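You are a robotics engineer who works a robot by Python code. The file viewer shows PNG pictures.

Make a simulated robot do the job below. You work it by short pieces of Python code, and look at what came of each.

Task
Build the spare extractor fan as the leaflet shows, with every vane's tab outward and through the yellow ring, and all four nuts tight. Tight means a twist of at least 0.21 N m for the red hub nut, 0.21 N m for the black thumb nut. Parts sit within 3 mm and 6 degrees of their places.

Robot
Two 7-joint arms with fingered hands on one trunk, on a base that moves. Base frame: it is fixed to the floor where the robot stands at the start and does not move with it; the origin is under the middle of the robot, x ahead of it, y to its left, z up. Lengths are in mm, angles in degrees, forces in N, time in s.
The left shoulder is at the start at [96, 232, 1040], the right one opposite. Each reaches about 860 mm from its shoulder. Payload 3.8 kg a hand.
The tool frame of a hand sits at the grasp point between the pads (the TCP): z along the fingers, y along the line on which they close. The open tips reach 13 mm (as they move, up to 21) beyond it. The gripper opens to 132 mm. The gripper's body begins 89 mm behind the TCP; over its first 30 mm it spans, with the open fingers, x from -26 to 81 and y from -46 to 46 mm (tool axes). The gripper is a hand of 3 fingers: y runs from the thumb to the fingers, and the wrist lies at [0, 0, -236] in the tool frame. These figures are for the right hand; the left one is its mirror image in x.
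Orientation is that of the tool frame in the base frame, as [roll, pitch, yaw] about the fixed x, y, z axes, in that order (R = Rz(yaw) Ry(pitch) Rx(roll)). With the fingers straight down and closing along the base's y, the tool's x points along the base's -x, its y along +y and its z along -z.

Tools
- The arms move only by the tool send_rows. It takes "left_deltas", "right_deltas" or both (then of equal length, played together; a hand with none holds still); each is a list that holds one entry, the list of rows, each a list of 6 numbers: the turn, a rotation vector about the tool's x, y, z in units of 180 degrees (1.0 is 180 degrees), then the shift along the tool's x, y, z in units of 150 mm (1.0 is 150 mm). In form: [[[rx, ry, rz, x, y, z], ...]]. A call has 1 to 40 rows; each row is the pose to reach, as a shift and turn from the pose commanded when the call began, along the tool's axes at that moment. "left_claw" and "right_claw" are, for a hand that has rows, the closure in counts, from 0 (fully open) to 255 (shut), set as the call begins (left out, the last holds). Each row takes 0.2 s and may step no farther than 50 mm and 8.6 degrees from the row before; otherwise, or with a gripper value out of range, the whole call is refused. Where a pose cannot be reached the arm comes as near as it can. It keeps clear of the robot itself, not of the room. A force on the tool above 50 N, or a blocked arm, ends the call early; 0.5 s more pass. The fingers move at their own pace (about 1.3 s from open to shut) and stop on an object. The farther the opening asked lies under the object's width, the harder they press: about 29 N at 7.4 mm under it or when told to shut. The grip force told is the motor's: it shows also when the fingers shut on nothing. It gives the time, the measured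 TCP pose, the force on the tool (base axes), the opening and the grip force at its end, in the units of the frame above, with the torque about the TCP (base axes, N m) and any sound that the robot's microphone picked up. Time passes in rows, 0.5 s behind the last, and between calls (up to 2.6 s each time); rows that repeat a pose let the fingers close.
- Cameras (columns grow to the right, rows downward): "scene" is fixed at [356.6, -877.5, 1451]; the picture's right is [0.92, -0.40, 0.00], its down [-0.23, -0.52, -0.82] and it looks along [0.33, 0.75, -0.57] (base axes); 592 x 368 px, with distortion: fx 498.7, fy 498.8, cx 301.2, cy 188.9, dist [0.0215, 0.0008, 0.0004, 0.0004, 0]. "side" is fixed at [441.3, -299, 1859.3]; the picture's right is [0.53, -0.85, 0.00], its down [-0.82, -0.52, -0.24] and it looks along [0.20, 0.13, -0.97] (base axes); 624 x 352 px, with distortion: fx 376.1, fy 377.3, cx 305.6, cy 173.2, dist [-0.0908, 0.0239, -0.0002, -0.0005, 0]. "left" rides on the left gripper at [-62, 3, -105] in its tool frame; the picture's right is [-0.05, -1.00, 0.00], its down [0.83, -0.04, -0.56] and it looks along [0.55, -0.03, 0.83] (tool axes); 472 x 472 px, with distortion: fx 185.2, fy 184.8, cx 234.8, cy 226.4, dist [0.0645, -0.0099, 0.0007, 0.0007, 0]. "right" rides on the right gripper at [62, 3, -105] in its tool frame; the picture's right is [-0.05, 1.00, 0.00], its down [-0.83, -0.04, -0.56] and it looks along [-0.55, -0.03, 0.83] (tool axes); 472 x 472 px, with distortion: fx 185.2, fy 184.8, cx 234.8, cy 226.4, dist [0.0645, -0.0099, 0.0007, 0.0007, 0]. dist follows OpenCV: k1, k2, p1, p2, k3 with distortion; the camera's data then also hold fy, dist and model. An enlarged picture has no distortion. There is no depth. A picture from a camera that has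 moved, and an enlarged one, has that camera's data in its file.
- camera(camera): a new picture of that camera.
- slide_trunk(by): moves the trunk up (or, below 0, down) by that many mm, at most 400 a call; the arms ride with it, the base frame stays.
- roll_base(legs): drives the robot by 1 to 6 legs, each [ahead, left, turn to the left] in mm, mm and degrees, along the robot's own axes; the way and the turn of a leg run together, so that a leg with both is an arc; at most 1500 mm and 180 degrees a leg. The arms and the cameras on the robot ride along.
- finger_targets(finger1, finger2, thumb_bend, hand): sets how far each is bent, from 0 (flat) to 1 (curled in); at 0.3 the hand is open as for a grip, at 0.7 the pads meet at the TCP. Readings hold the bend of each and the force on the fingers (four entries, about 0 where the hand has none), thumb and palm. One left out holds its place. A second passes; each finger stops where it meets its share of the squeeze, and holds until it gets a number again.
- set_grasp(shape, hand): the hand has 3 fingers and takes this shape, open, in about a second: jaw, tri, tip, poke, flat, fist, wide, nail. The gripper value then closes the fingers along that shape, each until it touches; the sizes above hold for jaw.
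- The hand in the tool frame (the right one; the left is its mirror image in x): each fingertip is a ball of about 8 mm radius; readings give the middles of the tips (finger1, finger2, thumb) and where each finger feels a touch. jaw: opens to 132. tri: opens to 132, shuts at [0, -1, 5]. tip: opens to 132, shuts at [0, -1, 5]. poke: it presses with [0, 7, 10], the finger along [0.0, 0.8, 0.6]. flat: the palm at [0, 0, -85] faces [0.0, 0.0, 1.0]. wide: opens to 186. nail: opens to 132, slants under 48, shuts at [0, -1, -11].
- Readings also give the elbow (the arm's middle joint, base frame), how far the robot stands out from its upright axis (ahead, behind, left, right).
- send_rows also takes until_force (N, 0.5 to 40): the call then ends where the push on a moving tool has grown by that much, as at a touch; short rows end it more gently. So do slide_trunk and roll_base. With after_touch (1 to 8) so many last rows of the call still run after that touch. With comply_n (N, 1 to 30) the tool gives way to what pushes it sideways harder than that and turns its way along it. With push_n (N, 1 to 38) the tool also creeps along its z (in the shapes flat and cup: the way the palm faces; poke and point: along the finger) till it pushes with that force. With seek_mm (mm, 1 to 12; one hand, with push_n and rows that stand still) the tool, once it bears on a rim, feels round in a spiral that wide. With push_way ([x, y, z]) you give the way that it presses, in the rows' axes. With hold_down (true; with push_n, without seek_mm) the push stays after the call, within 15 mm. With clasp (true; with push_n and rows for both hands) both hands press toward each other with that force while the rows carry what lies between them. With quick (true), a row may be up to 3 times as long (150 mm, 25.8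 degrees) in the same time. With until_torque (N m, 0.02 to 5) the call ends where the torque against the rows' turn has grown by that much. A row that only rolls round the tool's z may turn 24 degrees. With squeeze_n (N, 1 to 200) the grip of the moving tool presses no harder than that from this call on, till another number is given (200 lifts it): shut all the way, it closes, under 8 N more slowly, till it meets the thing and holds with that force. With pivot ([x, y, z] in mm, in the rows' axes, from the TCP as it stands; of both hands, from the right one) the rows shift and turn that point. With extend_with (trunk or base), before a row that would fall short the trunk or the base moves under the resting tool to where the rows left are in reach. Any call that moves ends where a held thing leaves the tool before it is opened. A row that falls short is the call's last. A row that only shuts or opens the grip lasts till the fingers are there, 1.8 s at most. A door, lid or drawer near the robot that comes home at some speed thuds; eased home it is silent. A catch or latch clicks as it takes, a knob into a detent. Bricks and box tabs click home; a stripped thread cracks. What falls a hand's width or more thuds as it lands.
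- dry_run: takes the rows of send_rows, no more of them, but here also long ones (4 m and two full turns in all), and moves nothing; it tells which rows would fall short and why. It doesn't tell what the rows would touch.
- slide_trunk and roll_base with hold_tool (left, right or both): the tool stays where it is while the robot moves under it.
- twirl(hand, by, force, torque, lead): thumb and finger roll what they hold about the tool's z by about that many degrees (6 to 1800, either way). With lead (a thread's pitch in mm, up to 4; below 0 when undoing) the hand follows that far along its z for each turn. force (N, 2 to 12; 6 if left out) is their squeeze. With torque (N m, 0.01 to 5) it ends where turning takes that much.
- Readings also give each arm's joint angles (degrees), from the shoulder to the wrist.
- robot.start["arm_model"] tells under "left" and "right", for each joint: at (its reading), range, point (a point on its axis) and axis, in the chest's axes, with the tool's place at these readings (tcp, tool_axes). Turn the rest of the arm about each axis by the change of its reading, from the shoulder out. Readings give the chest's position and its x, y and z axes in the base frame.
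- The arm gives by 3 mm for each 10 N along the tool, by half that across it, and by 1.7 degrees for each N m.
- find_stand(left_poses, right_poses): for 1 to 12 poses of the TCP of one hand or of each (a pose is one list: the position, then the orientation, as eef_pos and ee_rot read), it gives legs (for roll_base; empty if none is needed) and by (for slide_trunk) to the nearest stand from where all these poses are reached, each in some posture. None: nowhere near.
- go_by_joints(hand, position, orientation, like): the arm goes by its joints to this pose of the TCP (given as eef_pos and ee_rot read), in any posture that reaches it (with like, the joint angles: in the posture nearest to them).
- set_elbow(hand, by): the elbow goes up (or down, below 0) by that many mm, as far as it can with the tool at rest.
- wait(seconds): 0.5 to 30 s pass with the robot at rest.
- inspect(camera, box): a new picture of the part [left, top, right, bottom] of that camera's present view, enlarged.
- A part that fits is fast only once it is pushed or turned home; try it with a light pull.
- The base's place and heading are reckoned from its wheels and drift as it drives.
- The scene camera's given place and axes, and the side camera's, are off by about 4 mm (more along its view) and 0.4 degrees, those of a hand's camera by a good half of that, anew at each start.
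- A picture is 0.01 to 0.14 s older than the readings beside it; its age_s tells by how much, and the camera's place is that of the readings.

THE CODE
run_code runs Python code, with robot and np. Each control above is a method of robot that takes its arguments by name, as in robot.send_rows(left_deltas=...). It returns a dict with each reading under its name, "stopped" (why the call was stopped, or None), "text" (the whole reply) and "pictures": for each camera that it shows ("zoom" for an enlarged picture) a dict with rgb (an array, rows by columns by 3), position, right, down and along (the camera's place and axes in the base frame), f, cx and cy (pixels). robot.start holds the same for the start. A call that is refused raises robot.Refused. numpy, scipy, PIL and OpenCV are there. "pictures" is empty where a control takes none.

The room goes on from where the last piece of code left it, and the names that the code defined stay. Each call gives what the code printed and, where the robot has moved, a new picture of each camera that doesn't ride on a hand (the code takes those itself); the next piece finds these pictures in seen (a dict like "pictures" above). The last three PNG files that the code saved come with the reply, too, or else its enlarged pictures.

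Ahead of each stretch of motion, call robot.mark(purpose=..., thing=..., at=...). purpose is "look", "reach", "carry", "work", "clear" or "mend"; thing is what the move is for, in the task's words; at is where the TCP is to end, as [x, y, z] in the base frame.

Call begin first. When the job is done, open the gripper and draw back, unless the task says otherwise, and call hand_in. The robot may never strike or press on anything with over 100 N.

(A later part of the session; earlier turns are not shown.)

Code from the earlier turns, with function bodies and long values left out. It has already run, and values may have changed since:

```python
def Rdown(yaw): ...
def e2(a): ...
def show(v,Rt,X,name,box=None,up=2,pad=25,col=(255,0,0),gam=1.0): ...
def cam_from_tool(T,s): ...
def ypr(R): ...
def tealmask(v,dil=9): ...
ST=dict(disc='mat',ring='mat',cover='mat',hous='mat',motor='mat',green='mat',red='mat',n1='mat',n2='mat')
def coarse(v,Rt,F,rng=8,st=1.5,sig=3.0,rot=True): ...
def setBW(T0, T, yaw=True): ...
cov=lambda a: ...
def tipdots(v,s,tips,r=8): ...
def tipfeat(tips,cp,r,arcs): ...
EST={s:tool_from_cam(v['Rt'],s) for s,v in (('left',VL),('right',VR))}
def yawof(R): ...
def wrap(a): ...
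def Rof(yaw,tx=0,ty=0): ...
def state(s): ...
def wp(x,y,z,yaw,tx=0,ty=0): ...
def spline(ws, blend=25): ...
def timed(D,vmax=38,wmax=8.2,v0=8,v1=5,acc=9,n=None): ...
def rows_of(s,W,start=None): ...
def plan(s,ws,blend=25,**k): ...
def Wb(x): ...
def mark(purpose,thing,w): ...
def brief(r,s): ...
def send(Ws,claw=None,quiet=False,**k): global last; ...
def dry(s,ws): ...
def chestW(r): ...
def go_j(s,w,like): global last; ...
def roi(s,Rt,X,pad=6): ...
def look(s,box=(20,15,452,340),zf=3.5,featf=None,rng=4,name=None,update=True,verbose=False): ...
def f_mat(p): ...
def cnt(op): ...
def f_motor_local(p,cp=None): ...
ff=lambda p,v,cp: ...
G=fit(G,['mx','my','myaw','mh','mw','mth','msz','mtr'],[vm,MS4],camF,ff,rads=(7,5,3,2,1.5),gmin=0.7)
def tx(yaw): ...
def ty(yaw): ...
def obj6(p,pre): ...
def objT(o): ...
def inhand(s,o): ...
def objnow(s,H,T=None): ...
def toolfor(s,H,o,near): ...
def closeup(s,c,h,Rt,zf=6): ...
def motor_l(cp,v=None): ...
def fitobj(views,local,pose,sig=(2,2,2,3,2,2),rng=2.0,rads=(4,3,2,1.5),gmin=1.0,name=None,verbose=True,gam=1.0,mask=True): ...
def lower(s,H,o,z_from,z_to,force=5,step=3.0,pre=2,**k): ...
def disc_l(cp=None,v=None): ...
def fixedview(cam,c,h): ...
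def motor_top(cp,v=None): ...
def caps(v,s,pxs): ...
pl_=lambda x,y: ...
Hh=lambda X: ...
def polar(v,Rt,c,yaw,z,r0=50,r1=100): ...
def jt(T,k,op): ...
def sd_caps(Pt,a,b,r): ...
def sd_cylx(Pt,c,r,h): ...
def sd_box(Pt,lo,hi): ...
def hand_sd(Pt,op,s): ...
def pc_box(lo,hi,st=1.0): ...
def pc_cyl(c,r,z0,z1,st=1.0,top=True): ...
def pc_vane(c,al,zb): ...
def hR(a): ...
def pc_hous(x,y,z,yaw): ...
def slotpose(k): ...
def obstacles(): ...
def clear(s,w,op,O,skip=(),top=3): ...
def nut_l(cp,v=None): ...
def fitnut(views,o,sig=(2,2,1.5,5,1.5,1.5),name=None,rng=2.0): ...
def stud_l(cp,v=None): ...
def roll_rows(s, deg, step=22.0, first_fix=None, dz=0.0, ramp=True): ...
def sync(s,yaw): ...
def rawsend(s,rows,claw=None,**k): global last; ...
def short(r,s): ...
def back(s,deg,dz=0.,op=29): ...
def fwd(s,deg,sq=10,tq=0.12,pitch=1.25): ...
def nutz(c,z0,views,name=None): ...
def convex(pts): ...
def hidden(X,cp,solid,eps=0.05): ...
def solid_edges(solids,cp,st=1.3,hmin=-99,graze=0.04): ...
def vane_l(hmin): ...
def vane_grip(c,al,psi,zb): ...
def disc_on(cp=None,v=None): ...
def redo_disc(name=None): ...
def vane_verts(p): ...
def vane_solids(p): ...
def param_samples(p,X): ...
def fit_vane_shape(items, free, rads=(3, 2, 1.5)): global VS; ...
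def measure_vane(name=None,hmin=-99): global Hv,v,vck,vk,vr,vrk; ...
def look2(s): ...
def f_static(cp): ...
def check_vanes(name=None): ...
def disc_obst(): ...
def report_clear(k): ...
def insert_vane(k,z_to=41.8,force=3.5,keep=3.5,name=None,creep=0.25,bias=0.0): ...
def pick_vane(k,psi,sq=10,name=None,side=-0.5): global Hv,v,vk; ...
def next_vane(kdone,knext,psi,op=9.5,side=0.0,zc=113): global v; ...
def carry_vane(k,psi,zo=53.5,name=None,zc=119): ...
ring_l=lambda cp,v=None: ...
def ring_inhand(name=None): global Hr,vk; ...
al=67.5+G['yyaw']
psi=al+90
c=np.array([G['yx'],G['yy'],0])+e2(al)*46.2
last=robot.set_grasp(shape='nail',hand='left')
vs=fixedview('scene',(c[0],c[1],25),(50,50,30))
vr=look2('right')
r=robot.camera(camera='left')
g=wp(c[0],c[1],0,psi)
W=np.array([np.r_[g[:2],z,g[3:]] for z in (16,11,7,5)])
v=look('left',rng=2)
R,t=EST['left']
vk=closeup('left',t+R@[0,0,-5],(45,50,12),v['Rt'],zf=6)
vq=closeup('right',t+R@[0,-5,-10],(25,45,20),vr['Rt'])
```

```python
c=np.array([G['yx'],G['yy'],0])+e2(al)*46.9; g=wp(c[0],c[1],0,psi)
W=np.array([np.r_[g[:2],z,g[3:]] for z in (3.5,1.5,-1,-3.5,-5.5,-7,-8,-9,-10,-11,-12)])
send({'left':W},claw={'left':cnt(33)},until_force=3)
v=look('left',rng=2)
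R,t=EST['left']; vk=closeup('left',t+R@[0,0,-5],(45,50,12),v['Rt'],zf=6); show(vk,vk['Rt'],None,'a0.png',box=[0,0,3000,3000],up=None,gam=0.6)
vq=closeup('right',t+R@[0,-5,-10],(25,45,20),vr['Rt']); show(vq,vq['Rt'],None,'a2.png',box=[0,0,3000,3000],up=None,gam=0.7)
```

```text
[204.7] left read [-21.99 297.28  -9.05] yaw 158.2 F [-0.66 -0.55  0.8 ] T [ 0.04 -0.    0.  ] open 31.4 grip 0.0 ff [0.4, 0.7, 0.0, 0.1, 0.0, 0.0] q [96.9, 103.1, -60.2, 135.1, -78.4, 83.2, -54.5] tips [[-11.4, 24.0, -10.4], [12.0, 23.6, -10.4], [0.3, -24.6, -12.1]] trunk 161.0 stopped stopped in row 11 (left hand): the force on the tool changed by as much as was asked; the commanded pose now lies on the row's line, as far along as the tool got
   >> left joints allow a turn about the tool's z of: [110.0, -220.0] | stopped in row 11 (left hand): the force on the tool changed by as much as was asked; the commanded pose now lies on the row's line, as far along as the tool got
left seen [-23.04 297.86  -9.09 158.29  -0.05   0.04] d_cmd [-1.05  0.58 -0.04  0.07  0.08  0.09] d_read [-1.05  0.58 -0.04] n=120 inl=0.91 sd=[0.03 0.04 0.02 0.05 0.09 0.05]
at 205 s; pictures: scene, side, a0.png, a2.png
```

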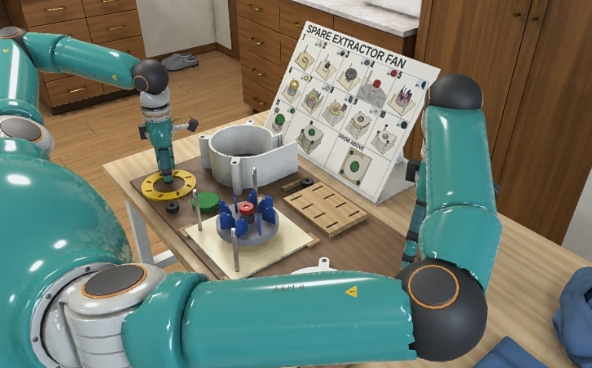

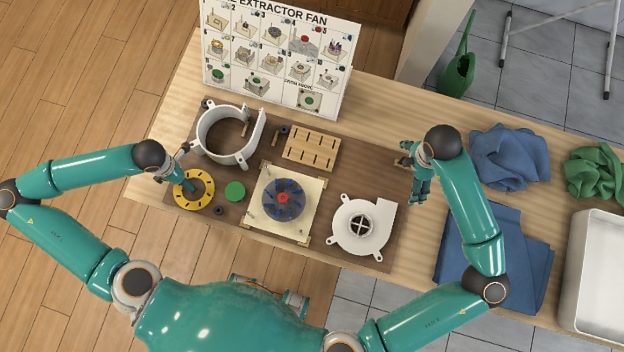

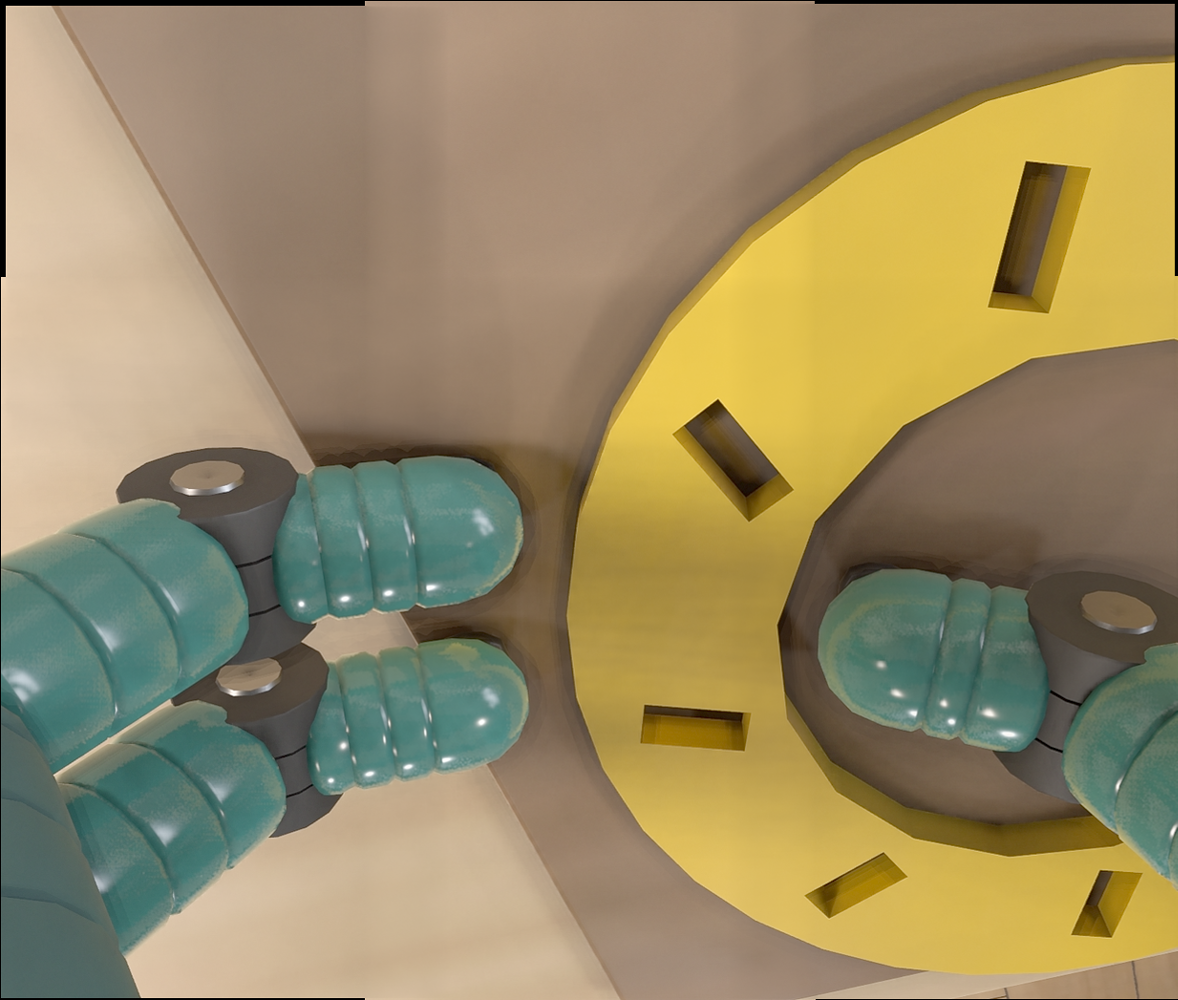

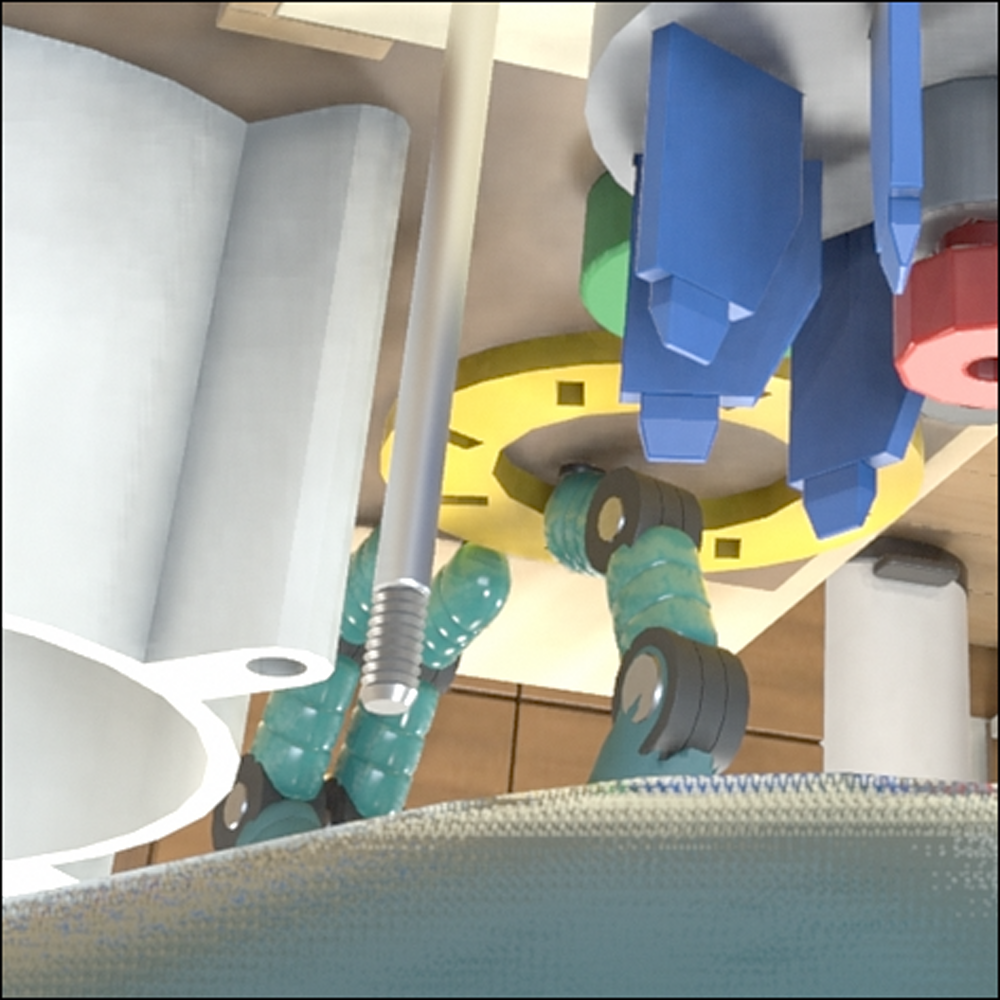

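```python
r=rawsend('left',[[0,0,0,0,0,d/150] for d in (0.8,1.6,2.0,2.0,2.0)],cnt(26),push_n=3.5); brief(r,'left')
r=rawsend('left',[[0.]*6]*4,255,squeeze_n=12,push_n=3.5); brief(r,'left'); sync('left',158)
v=look('left',rng=3)
R,t=EST['left']; vk=closeup('left',t+R@[0,0,-5],(45,50,12),v['Rt'],zf=6); show(vk,vk['Rt'],None,'a0.png',box=[0,0,3000,3000],up=None,gam=0.6)
vq=closeup('right',t+R@[0,-5,-10],(25,45,20),vr['Rt']); show(vq,vq['Rt'],None,'a2.png',box=[0,0,3000,3000],up=None,gam=0.7)
```

```text
[206.3] left read [-23.6  297.08  -9.75] yaw 158.1 F [-0.5   0.44  3.2 ] T [ 0.04 -0.02 -0.03] open 23.6 grip 0.4 ff [1.8, 1.9, 0.0, 0.0, 1.0, 0.0] q [96.7, 103.1, -60.2, 135.2, -78.7, 83.1, -54.3] tips [[-11.6, 20.3, -12.4], [12.5, 19.6, -12.3], [0.3, -18.2, -13.9]] trunk 161.0 stopped None
   >> left joints allow a turn about the tool's z of: [110.0, -220.0]
[207.7] left read [-23.62 296.98  -9.75] yaw 158.1 F [-1.03  0.79  6.  ] T [-0.01 -0.02 -0.01] open 21.1 grip 11.9 ff [5.4, 5.5, 0.0, 0.1, 8.4, 0.1] q [96.7, 103.1, -60.2, 135.2, -78.6, 83.0, -54.4] tips [[-12.3, 18.6, -11.8], [11.4, 19.7, -11.5], [0.3, -16.9, -13.4]] trunk 161.0 stopped None
   >> left joints allow a turn about the tool's z of: [110.0, -220.0]
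left seen [-23.84 296.04 -10.25 158.2   -0.11   0.04] d_cmd [-0.21 -0.94 -0.49  0.08  0.02  0.1 ] d_read [-0.21 -0.94 -0.49] n=117 inl=0.88 sd=[0.04 0.04 0.02 0.06 0.09 0.06]
at 208 s; pictures: scene, side, a0.png, a2.png
```

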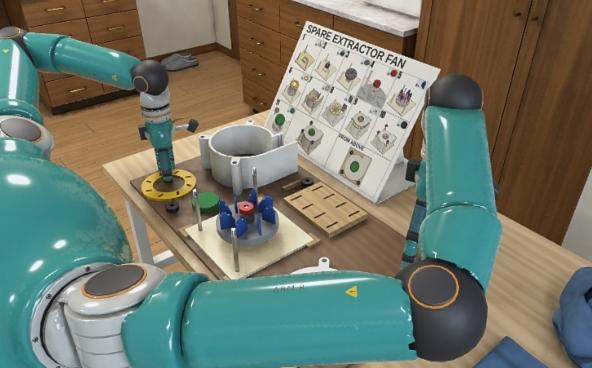

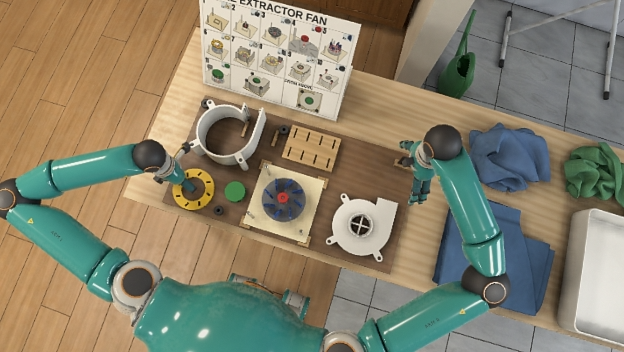

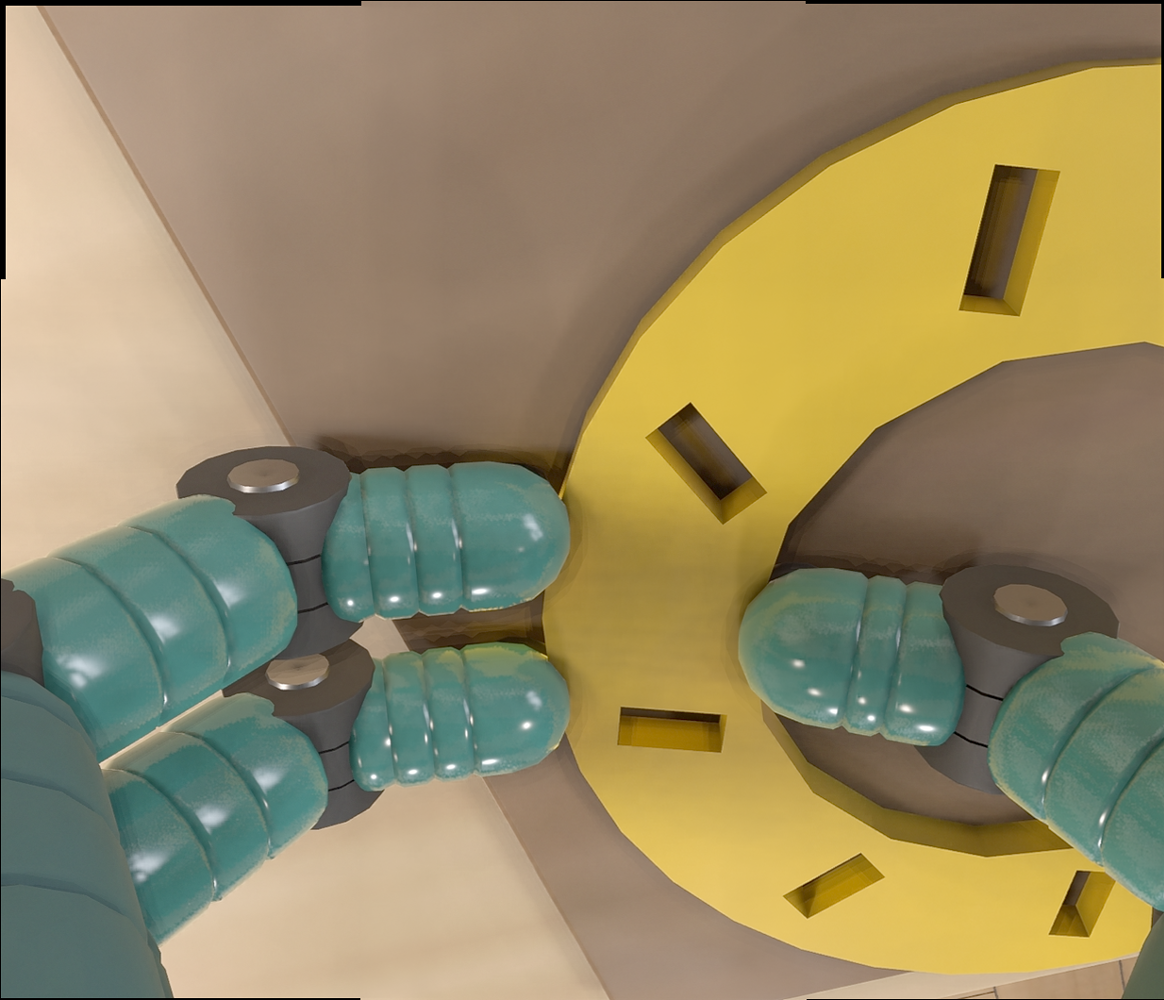

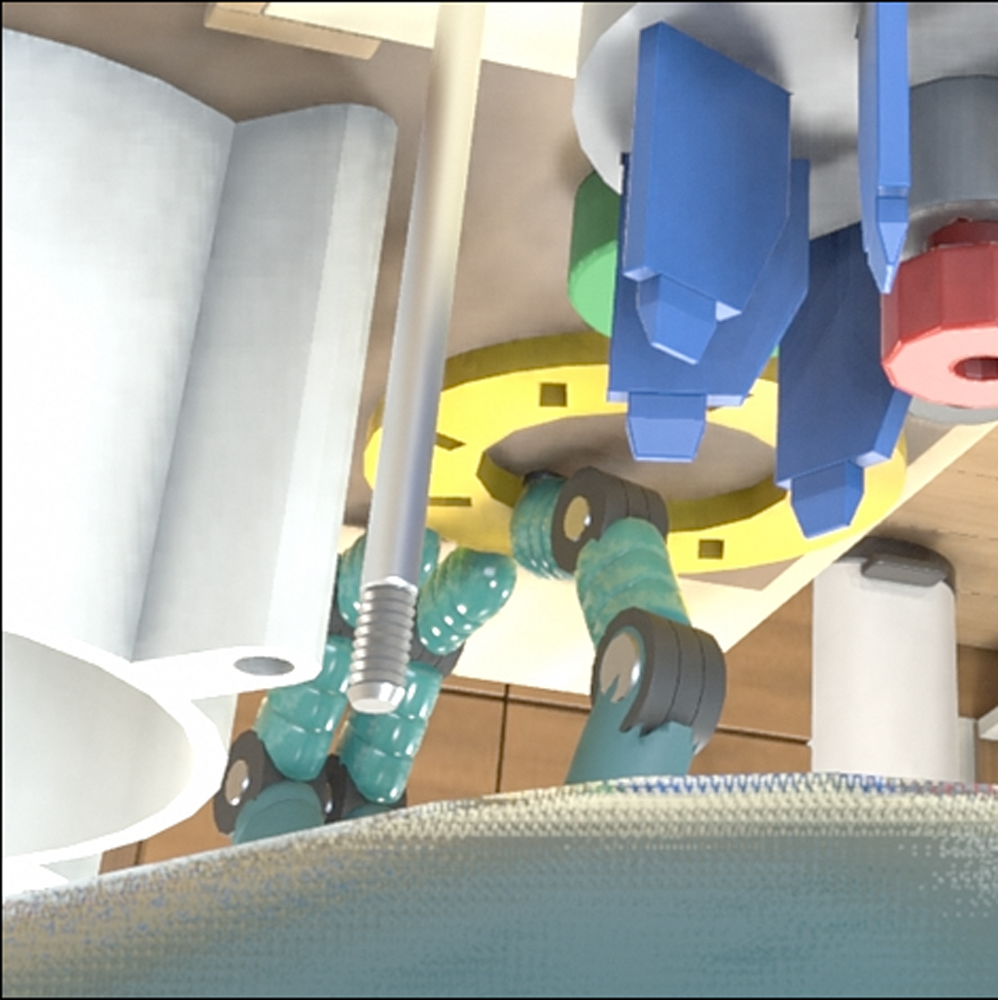

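```python
rows=[[-a/180,0,0,0,0,0] for a in (0.9,1.8,2.5,2.5,2.5,2.5)]
r=rawsend('left',rows,255,squeeze_n=3,push_n=11,pivot=[0,19,-11.6]); brief(r,'left')
r=rawsend('left',[[0.]*6]*3,255,squeeze_n=13,push_n=11); brief(r,'left'); sync('left',158)
v=look('left',rng=3)
R,t=EST['left']; print('tips W',np.array(last['left_fingertips'])@R.T+t)
vk=closeup('left',t+R@[0,0,-5],(45,50,12),v['Rt'],zf=6); show(vk,vk['Rt'],None,'a0.png',box=[0,0,3000,3000],up=None,gam=0.6)
```

```text
[209.1] left read [-23.46 296.84 -10.05] yaw 157.8 F [-0.22  1.92 11.6 ] T [-0.15  0.05 -0.04] open 22.9 grip 2.9 ff [3.1, 3.2, 0.0, 0.0, 13.2, 0.1] q [97.1, 101.6, -59.9, 136.4, -81.0, 85.2, -51.9] tips [[-11.9, 20.1, -10.8], [11.8, 20.7, -11.2], [-0.8, -17.4, -12.6]] trunk 161.0 stopped None
   >> left joints allow a turn about the tool's z of: [120.0, -220.0]
[210.1] left read [-23.61 295.84 -11.45] yaw 157.9 F [-2.18  0.36 13.7 ] T [-0.16  0.08 -0.03] open 22.4 grip 12.9 ff [5.9, 6.0, 0.0, 0.1, 21.4, 0.0] q [97.0, 101.6, -59.9, 136.3, -80.9, 85.0, -52.0] tips [[-12.7, 18.8, -11.9], [12.1, 19.6, -11.6], [-0.8, -17.4, -12.6]] trunk 161.0 stopped None
   >> left joints allow a turn about the tool's z of: [120.0, -220.0]
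left seen [-23.97 295.63 -10.52 158.12   2.24  -0.97] d_cmd [-0.35 -0.21  0.94  0.2   0.01 -0.07] d_read [-0.35 -0.21  0.94] n=117 inl=0.88 sd=[0.03 0.04 0.02 0.06 0.09 0.06]
tips W [[ -5.38 307.86   2.19]
 [-28.09 317.86   1.89]
 [-29.92 278.71   1.33]]
at 210 s; pictures: scene, side, a0.png
```

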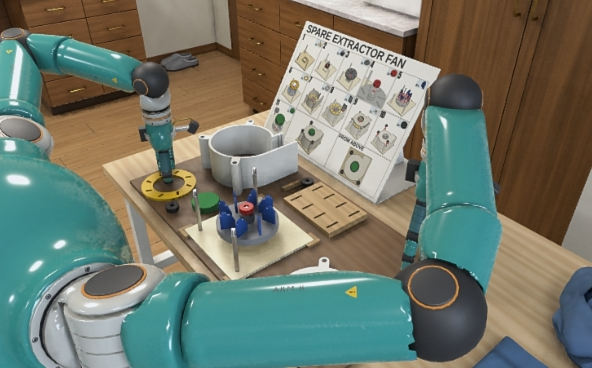

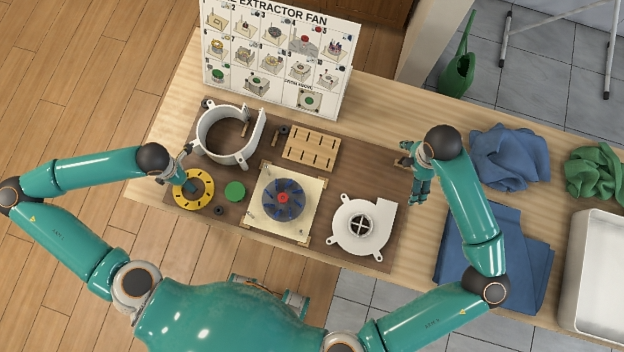

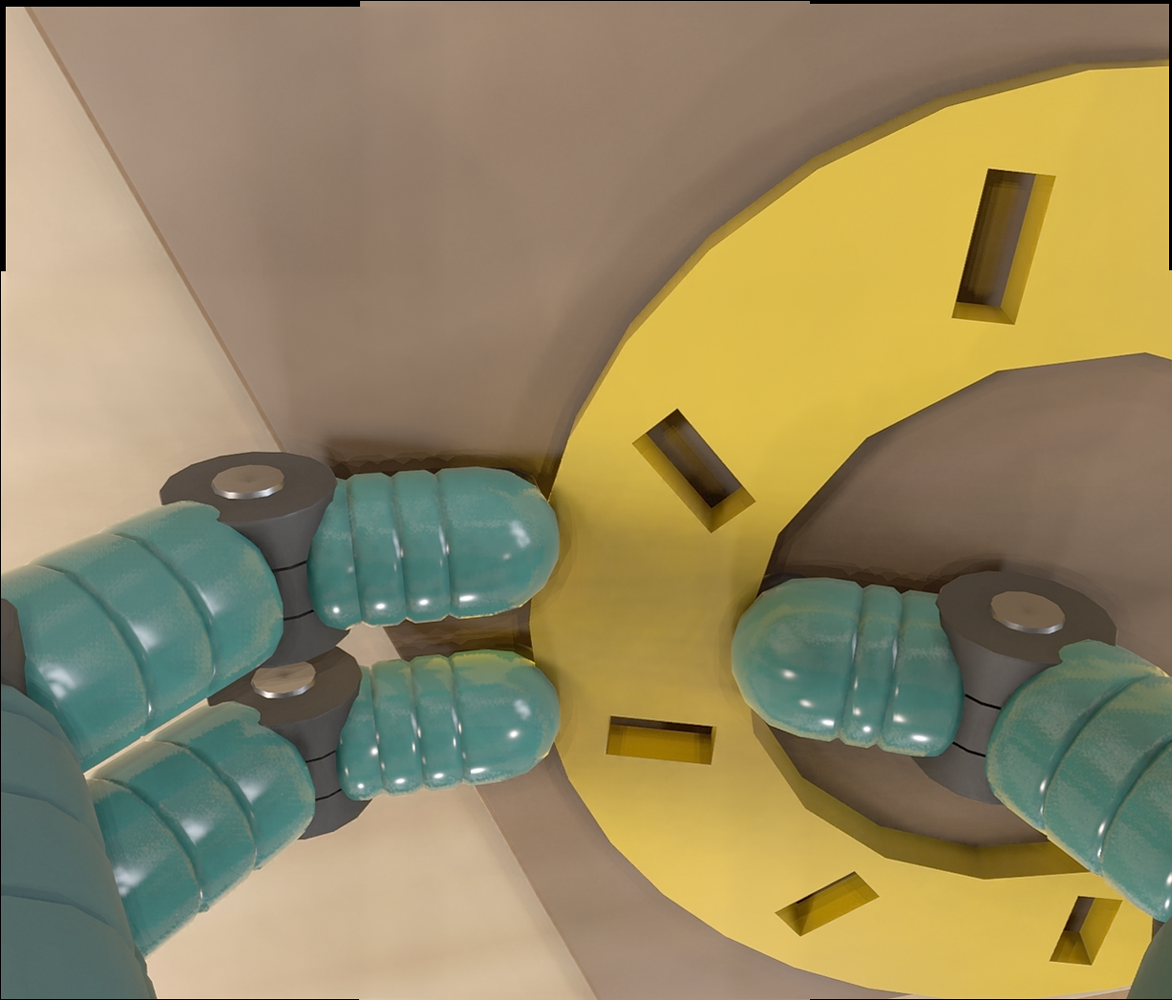

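```python
o=fitobj([v],ring_l,[G['yx'],G['yy'],G['yz'],G['yyaw'],0,0],sig=(1,1,1,1,1,1),rng=0,rads=(3,2,1.5)); Hr=inhand('left',o); print(Hr[1],ypr(Hr[0]@Rdown(0)))
ST['ring']='hand'
mark('carry','yellow ring',wp(-16,43,62,201))
w=state('left'); W=np.array([np.r_[w[:2],w[2]+d,w[3:]] for d in (3,6,9)])
send({'left':W})
def ring_inhand(name=None,rng=1.2):
    global Hr,vk
    Rt=cam_from_tool(EST['left'],'left'); o=objnow('left',Hr); vk=closeup('left',o[:3],(62,62,4),Rt,zf=3)
    o=fitobj([vk],ring_l,o,sig=(1,1,2,1,3,3),rng=rng,name=name,rads=(6,4,3,2,1.5)); Hr=inhand('left',o); print('ring in hand',Hr[1],ypr(Hr[0]@Rdown(0))); return o
ring_inhand(['a0.png'])
vs=fixedview('scene',(-35,260,10),(80,80,25)); show(vs,vs['Rt'],None,'a1.png',box=[0,0,3000,3000],up=None)
```

```text
[('left', 101, 108, 0.17)]
ox=-41.15(0.02) oy=254.01(0.02) oz=0.34(0.03) oyaw=0.59(0.03) otx=0.01(0.04) oty=-0.09(0.04)
[  0.42 -44.52 -12.76] [ -2.39   0.01 157.54]
[211.2] left read [-24.46 297.72  -6.65] yaw 157.9 F [ 0.38 -0.51 -0.1 ] T [-0.07  0.03  0.01] open 20.0 grip 13.0 ff [4.1, 4.2, 0.0, 0.1, 8.3, 0.0] q [97.5, 101.7, -59.4, 136.1, -80.2, 85.9, -52.1] tips [[-11.7, 18.0, -11.6], [11.7, 17.9, -11.9], [0.4, -18.0, -12.0]] trunk 161.0 stopped None
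   >> left joints allow a turn about the tool's z of: [120.0, -220.0]
[('left', 98, 108, 0.1)]
ox=-41.57(0.02) oy=253.09(0.02) oz=6.20(0.04) oyaw=0.50(0.03) otx=0.87(0.04) oty=-0.55(0.05)
ring in hand [  0.46 -45.67  -9.67] [ -1.43   0.12 157.62]
at 211 s; pictures: scene, side, a0.png, a1.png
```

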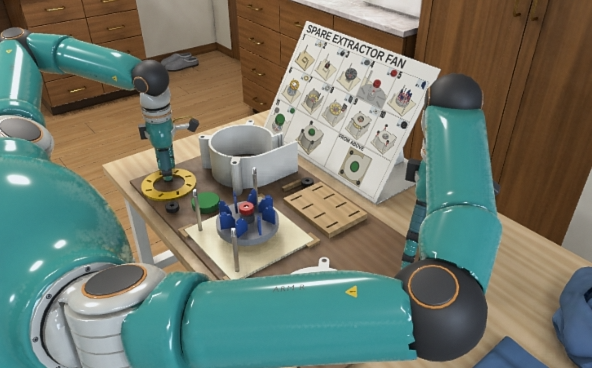

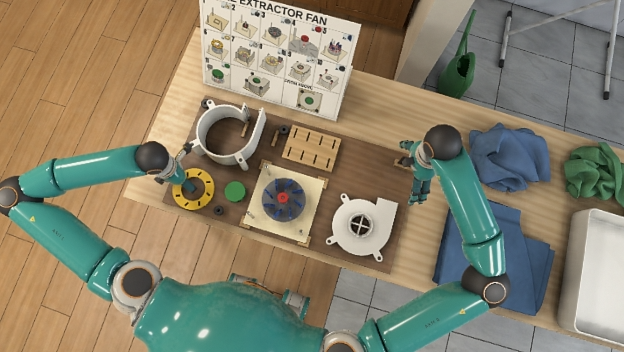

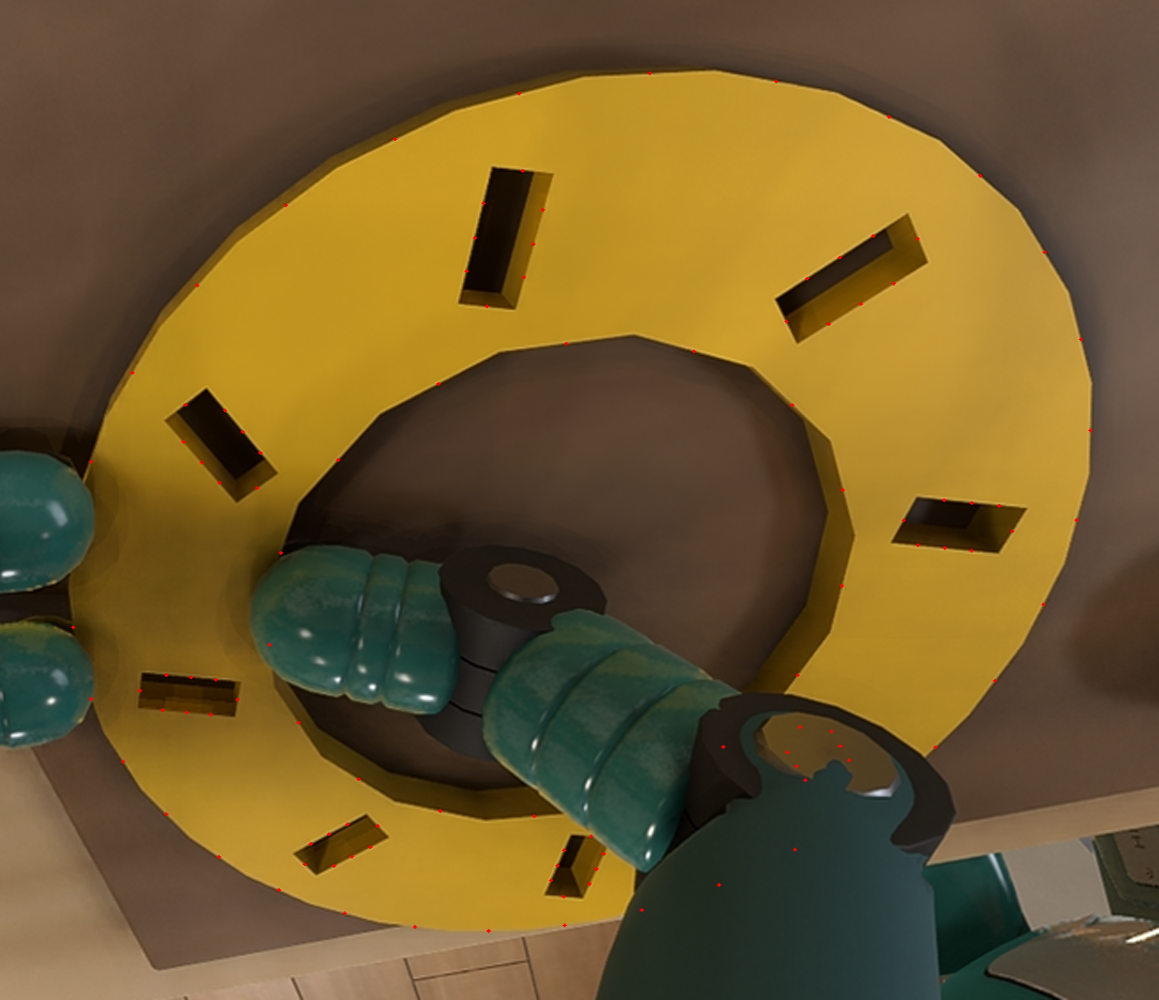

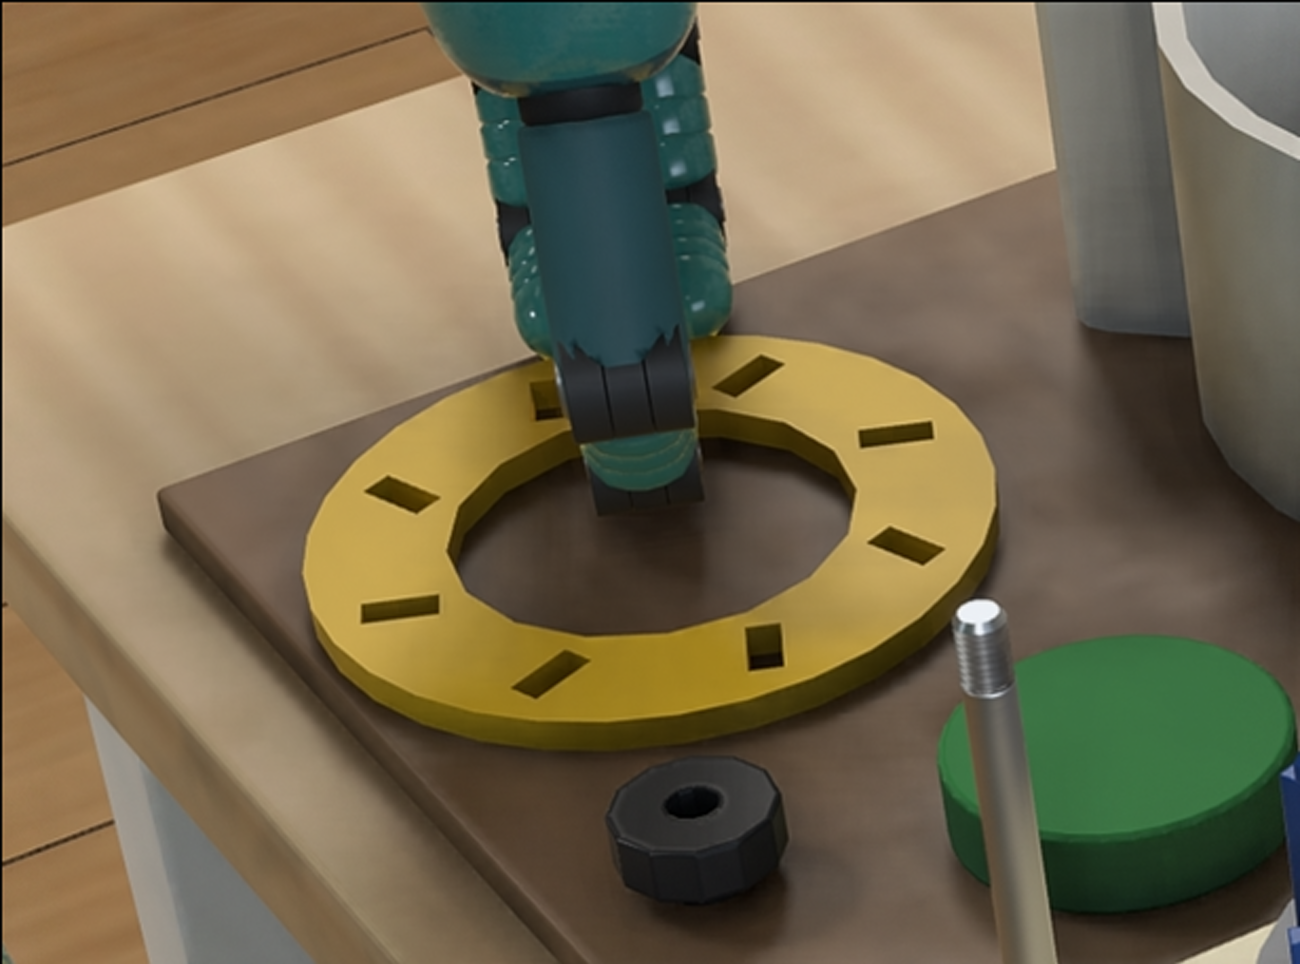

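```python
v=look('left',rng=6)
w=state('left'); W=np.array([np.r_[w[:2],w[2]+d,w[3:]] for d in (3,7,10)])
send({'left':W})
ring_inhand(['a0.png'])
vs=fixedview('scene',(-35,260,10),(80,80,25)); show(vs,vs['Rt'],None,'a1.png',box=[0,0,3000,3000],up=None)
vq=closeup('right',(-35,260,10),(70,70,20),vr['Rt']); show(vq,vq['Rt'],None,'a2.png',box=[0,0,3000,3000],up=None,gam=1.2)
```

```text
left seen [-28.25 297.49  -5.05 157.94   2.27  -0.9 ] d_cmd [-4.28  1.86 -3.53 -0.18  0.03  0.07] d_read [-3.78 -0.23  1.6 ] n=9 inl=1.00 sd=[0.46 0.44 0.26 3.   1.66 2.7 ]
[212.1] left read [-23.25 297.61   3.05] yaw 157.9 F [ 0.28  1.06 -0.2 ] T [0.01 0.01 0.02] open 19.4 grip 13.2 ff [4.8, 4.7, 0.0, 0.0, 9.6, 0.1] q [98.5, 101.9, -58.4, 135.9, -78.7, 87.3, -52.2] tips [[-11.7, 18.0, -11.6], [11.7, 17.9, -11.9], [0.0, -17.6, -10.8]] trunk 161.0 stopped None
   >> left joints allow a turn about the tool's z of: [120.0, -220.0]
[('left', 99, 109, 0.13)]
ox=-46.05(0.03) oy=254.75(0.02) oz=10.91(0.04) oyaw=0.33(0.03) otx=2.85(0.04) oty=-1.28(0.05)
ring in hand [  0.44 -46.    -7.92] [  0.68   0.13 157.6 ]
at 212 s; pictures: scene, side, a0.png, a1.png, a2.png
```

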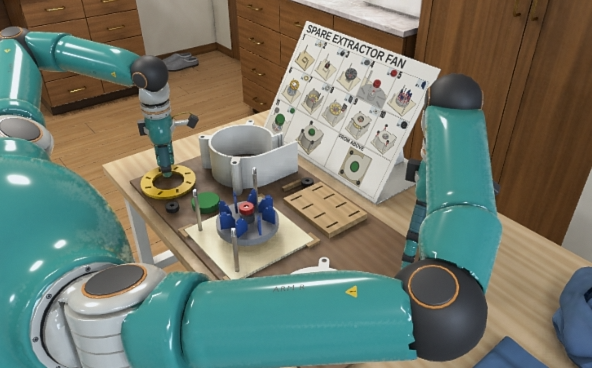

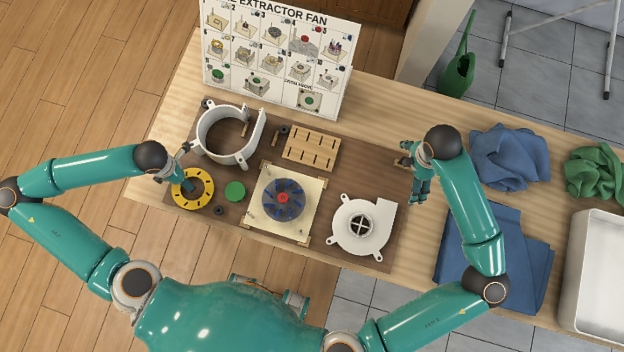

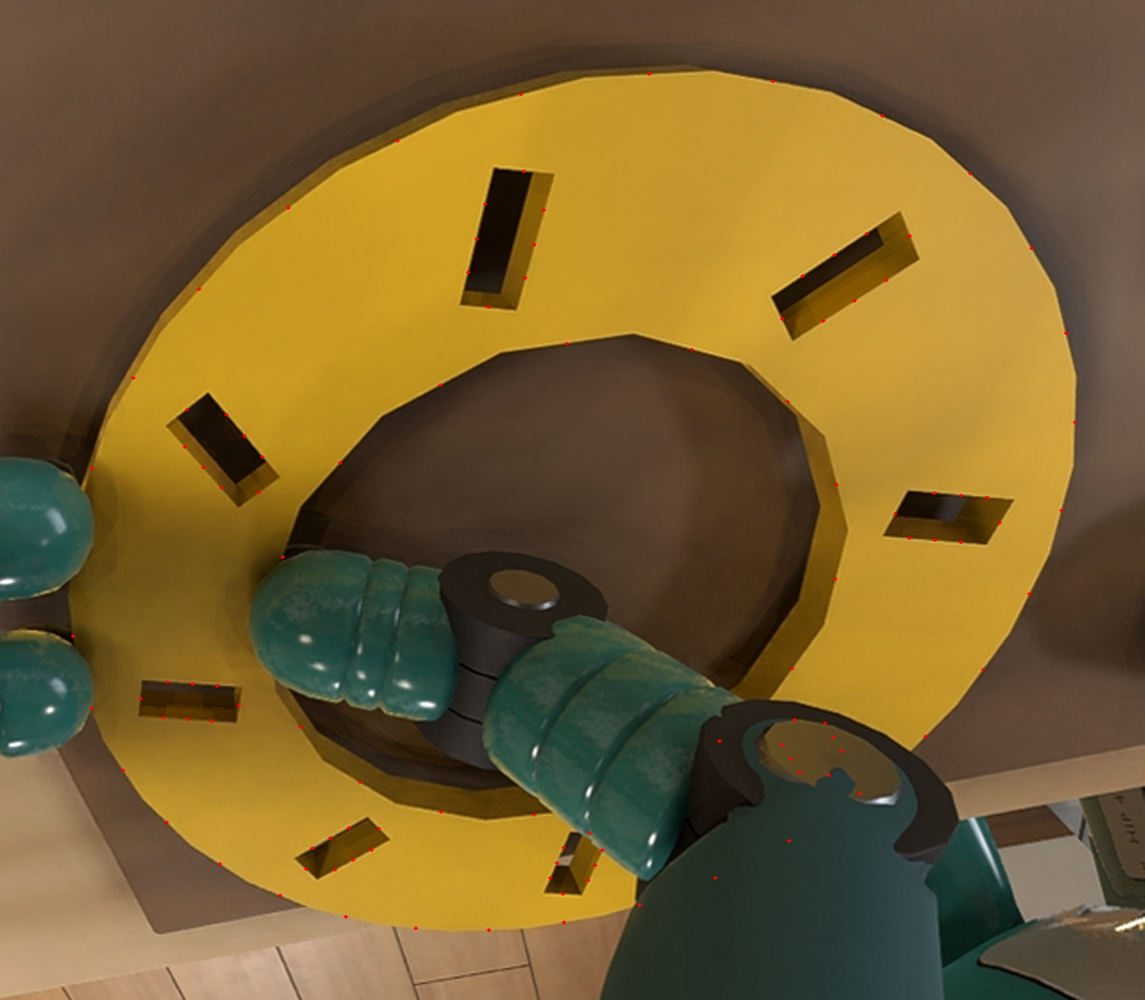

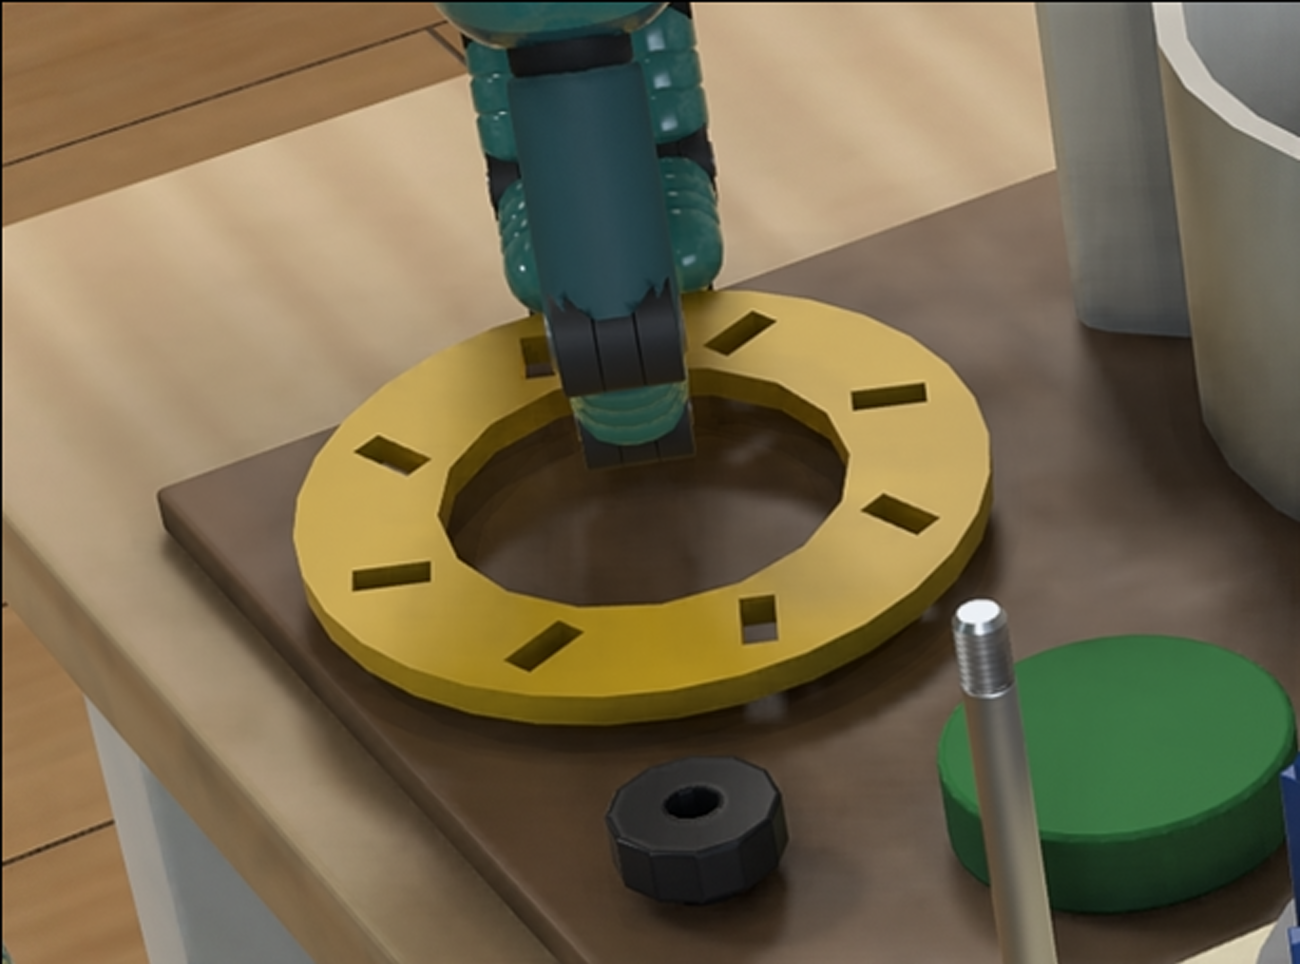

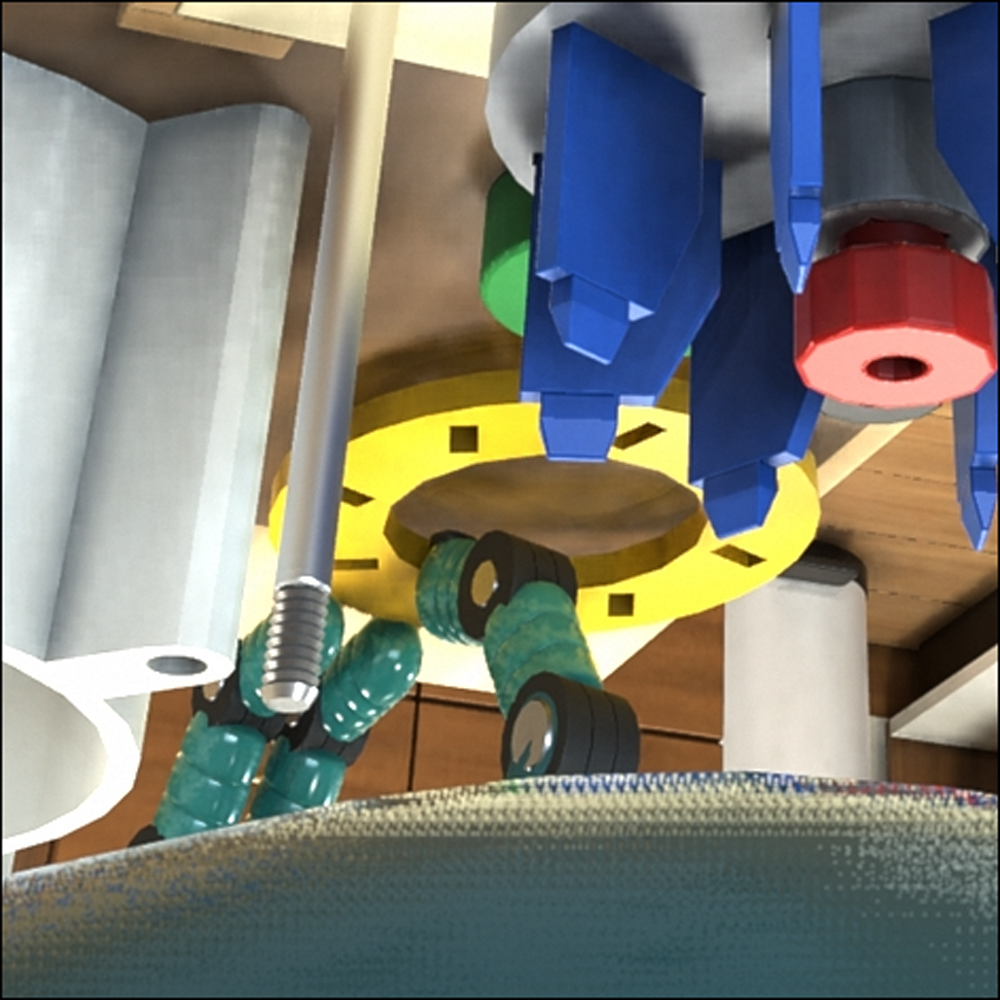

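```python
EST['left']=(EST['left'][0],np.array([-23.8,297.3,3.8]))
def ring_world(views=('scene','side'),name=None,rng=2.0):
    o=objnow('left',Hr); vs=[fixedview(c_,o[:3],(64,64,6)) for c_ in views]
    o=fitobj(vs,ring_l,o,sig=(1.5,1.5,1.5,.6,.4,.4),rng=rng,name=name); Ro,to=objT(o); R=Ro@Hr[0].T; EST['left']=(R,to-R@Hr[1]); print('hand',state('left')); return o
o=ring_world()
w=state('left'); wt=toolfor('left',Hr,[o[0],o[1],o[2]+22,o[3],0,0],w[3]); print(w,wt)
W=np.array([w+(wt-w)*u for u in (.15,.42,.72,1)])
send({'left':W}); ring_inhand(['a0.png'])
```

```text
[('scene', 108, 110, 0.06), ('side', 99, 100, 0.09)]
ox=-40.81(0.03) oy=254.80(0.05) oz=9.25(0.05) oyaw=0.31(0.04) otx=3.15(0.05) oty=-1.23(0.05)
hand [-23.   297.56   3.5  157.91   2.57  -0.85]
[-23.   297.56   3.5  157.91   2.57  -0.85] [-23.15 297.16  22.78 157.91  -0.58   0.38]
[213.3] left read [-23.23 297.29  22.55] yaw 158.0 F [-0.03 -0.1  -0.4 ] T [ 0.02 -0.01  0.03] open 17.9 grip 13.2 ff [5.0, 5.0, 0.0, 0.0, 9.8, 0.0] q [99.6, 103.9, -56.6, 133.5, -73.2, 87.5, -56.0] tips [[-11.8, 17.9, -11.0], [12.4, 18.5, -10.7], [0.0, -17.6, -10.8]] trunk 161.0 stopped None
   >> left joints allow a turn about the tool's z of: [110.0, -220.0]
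[('left', 96, 105, 0.15)]
ox=-40.53(0.03) oy=255.48(0.02) oz=33.24(0.04) oyaw=0.33(0.03) otx=-3.26(0.05) oty=1.37(0.05)
ring in hand [  0.45 -45.29  -9.92] [ -2.85   0.08 157.61]
at 213 s; pictures: scene, side, a0.png
```

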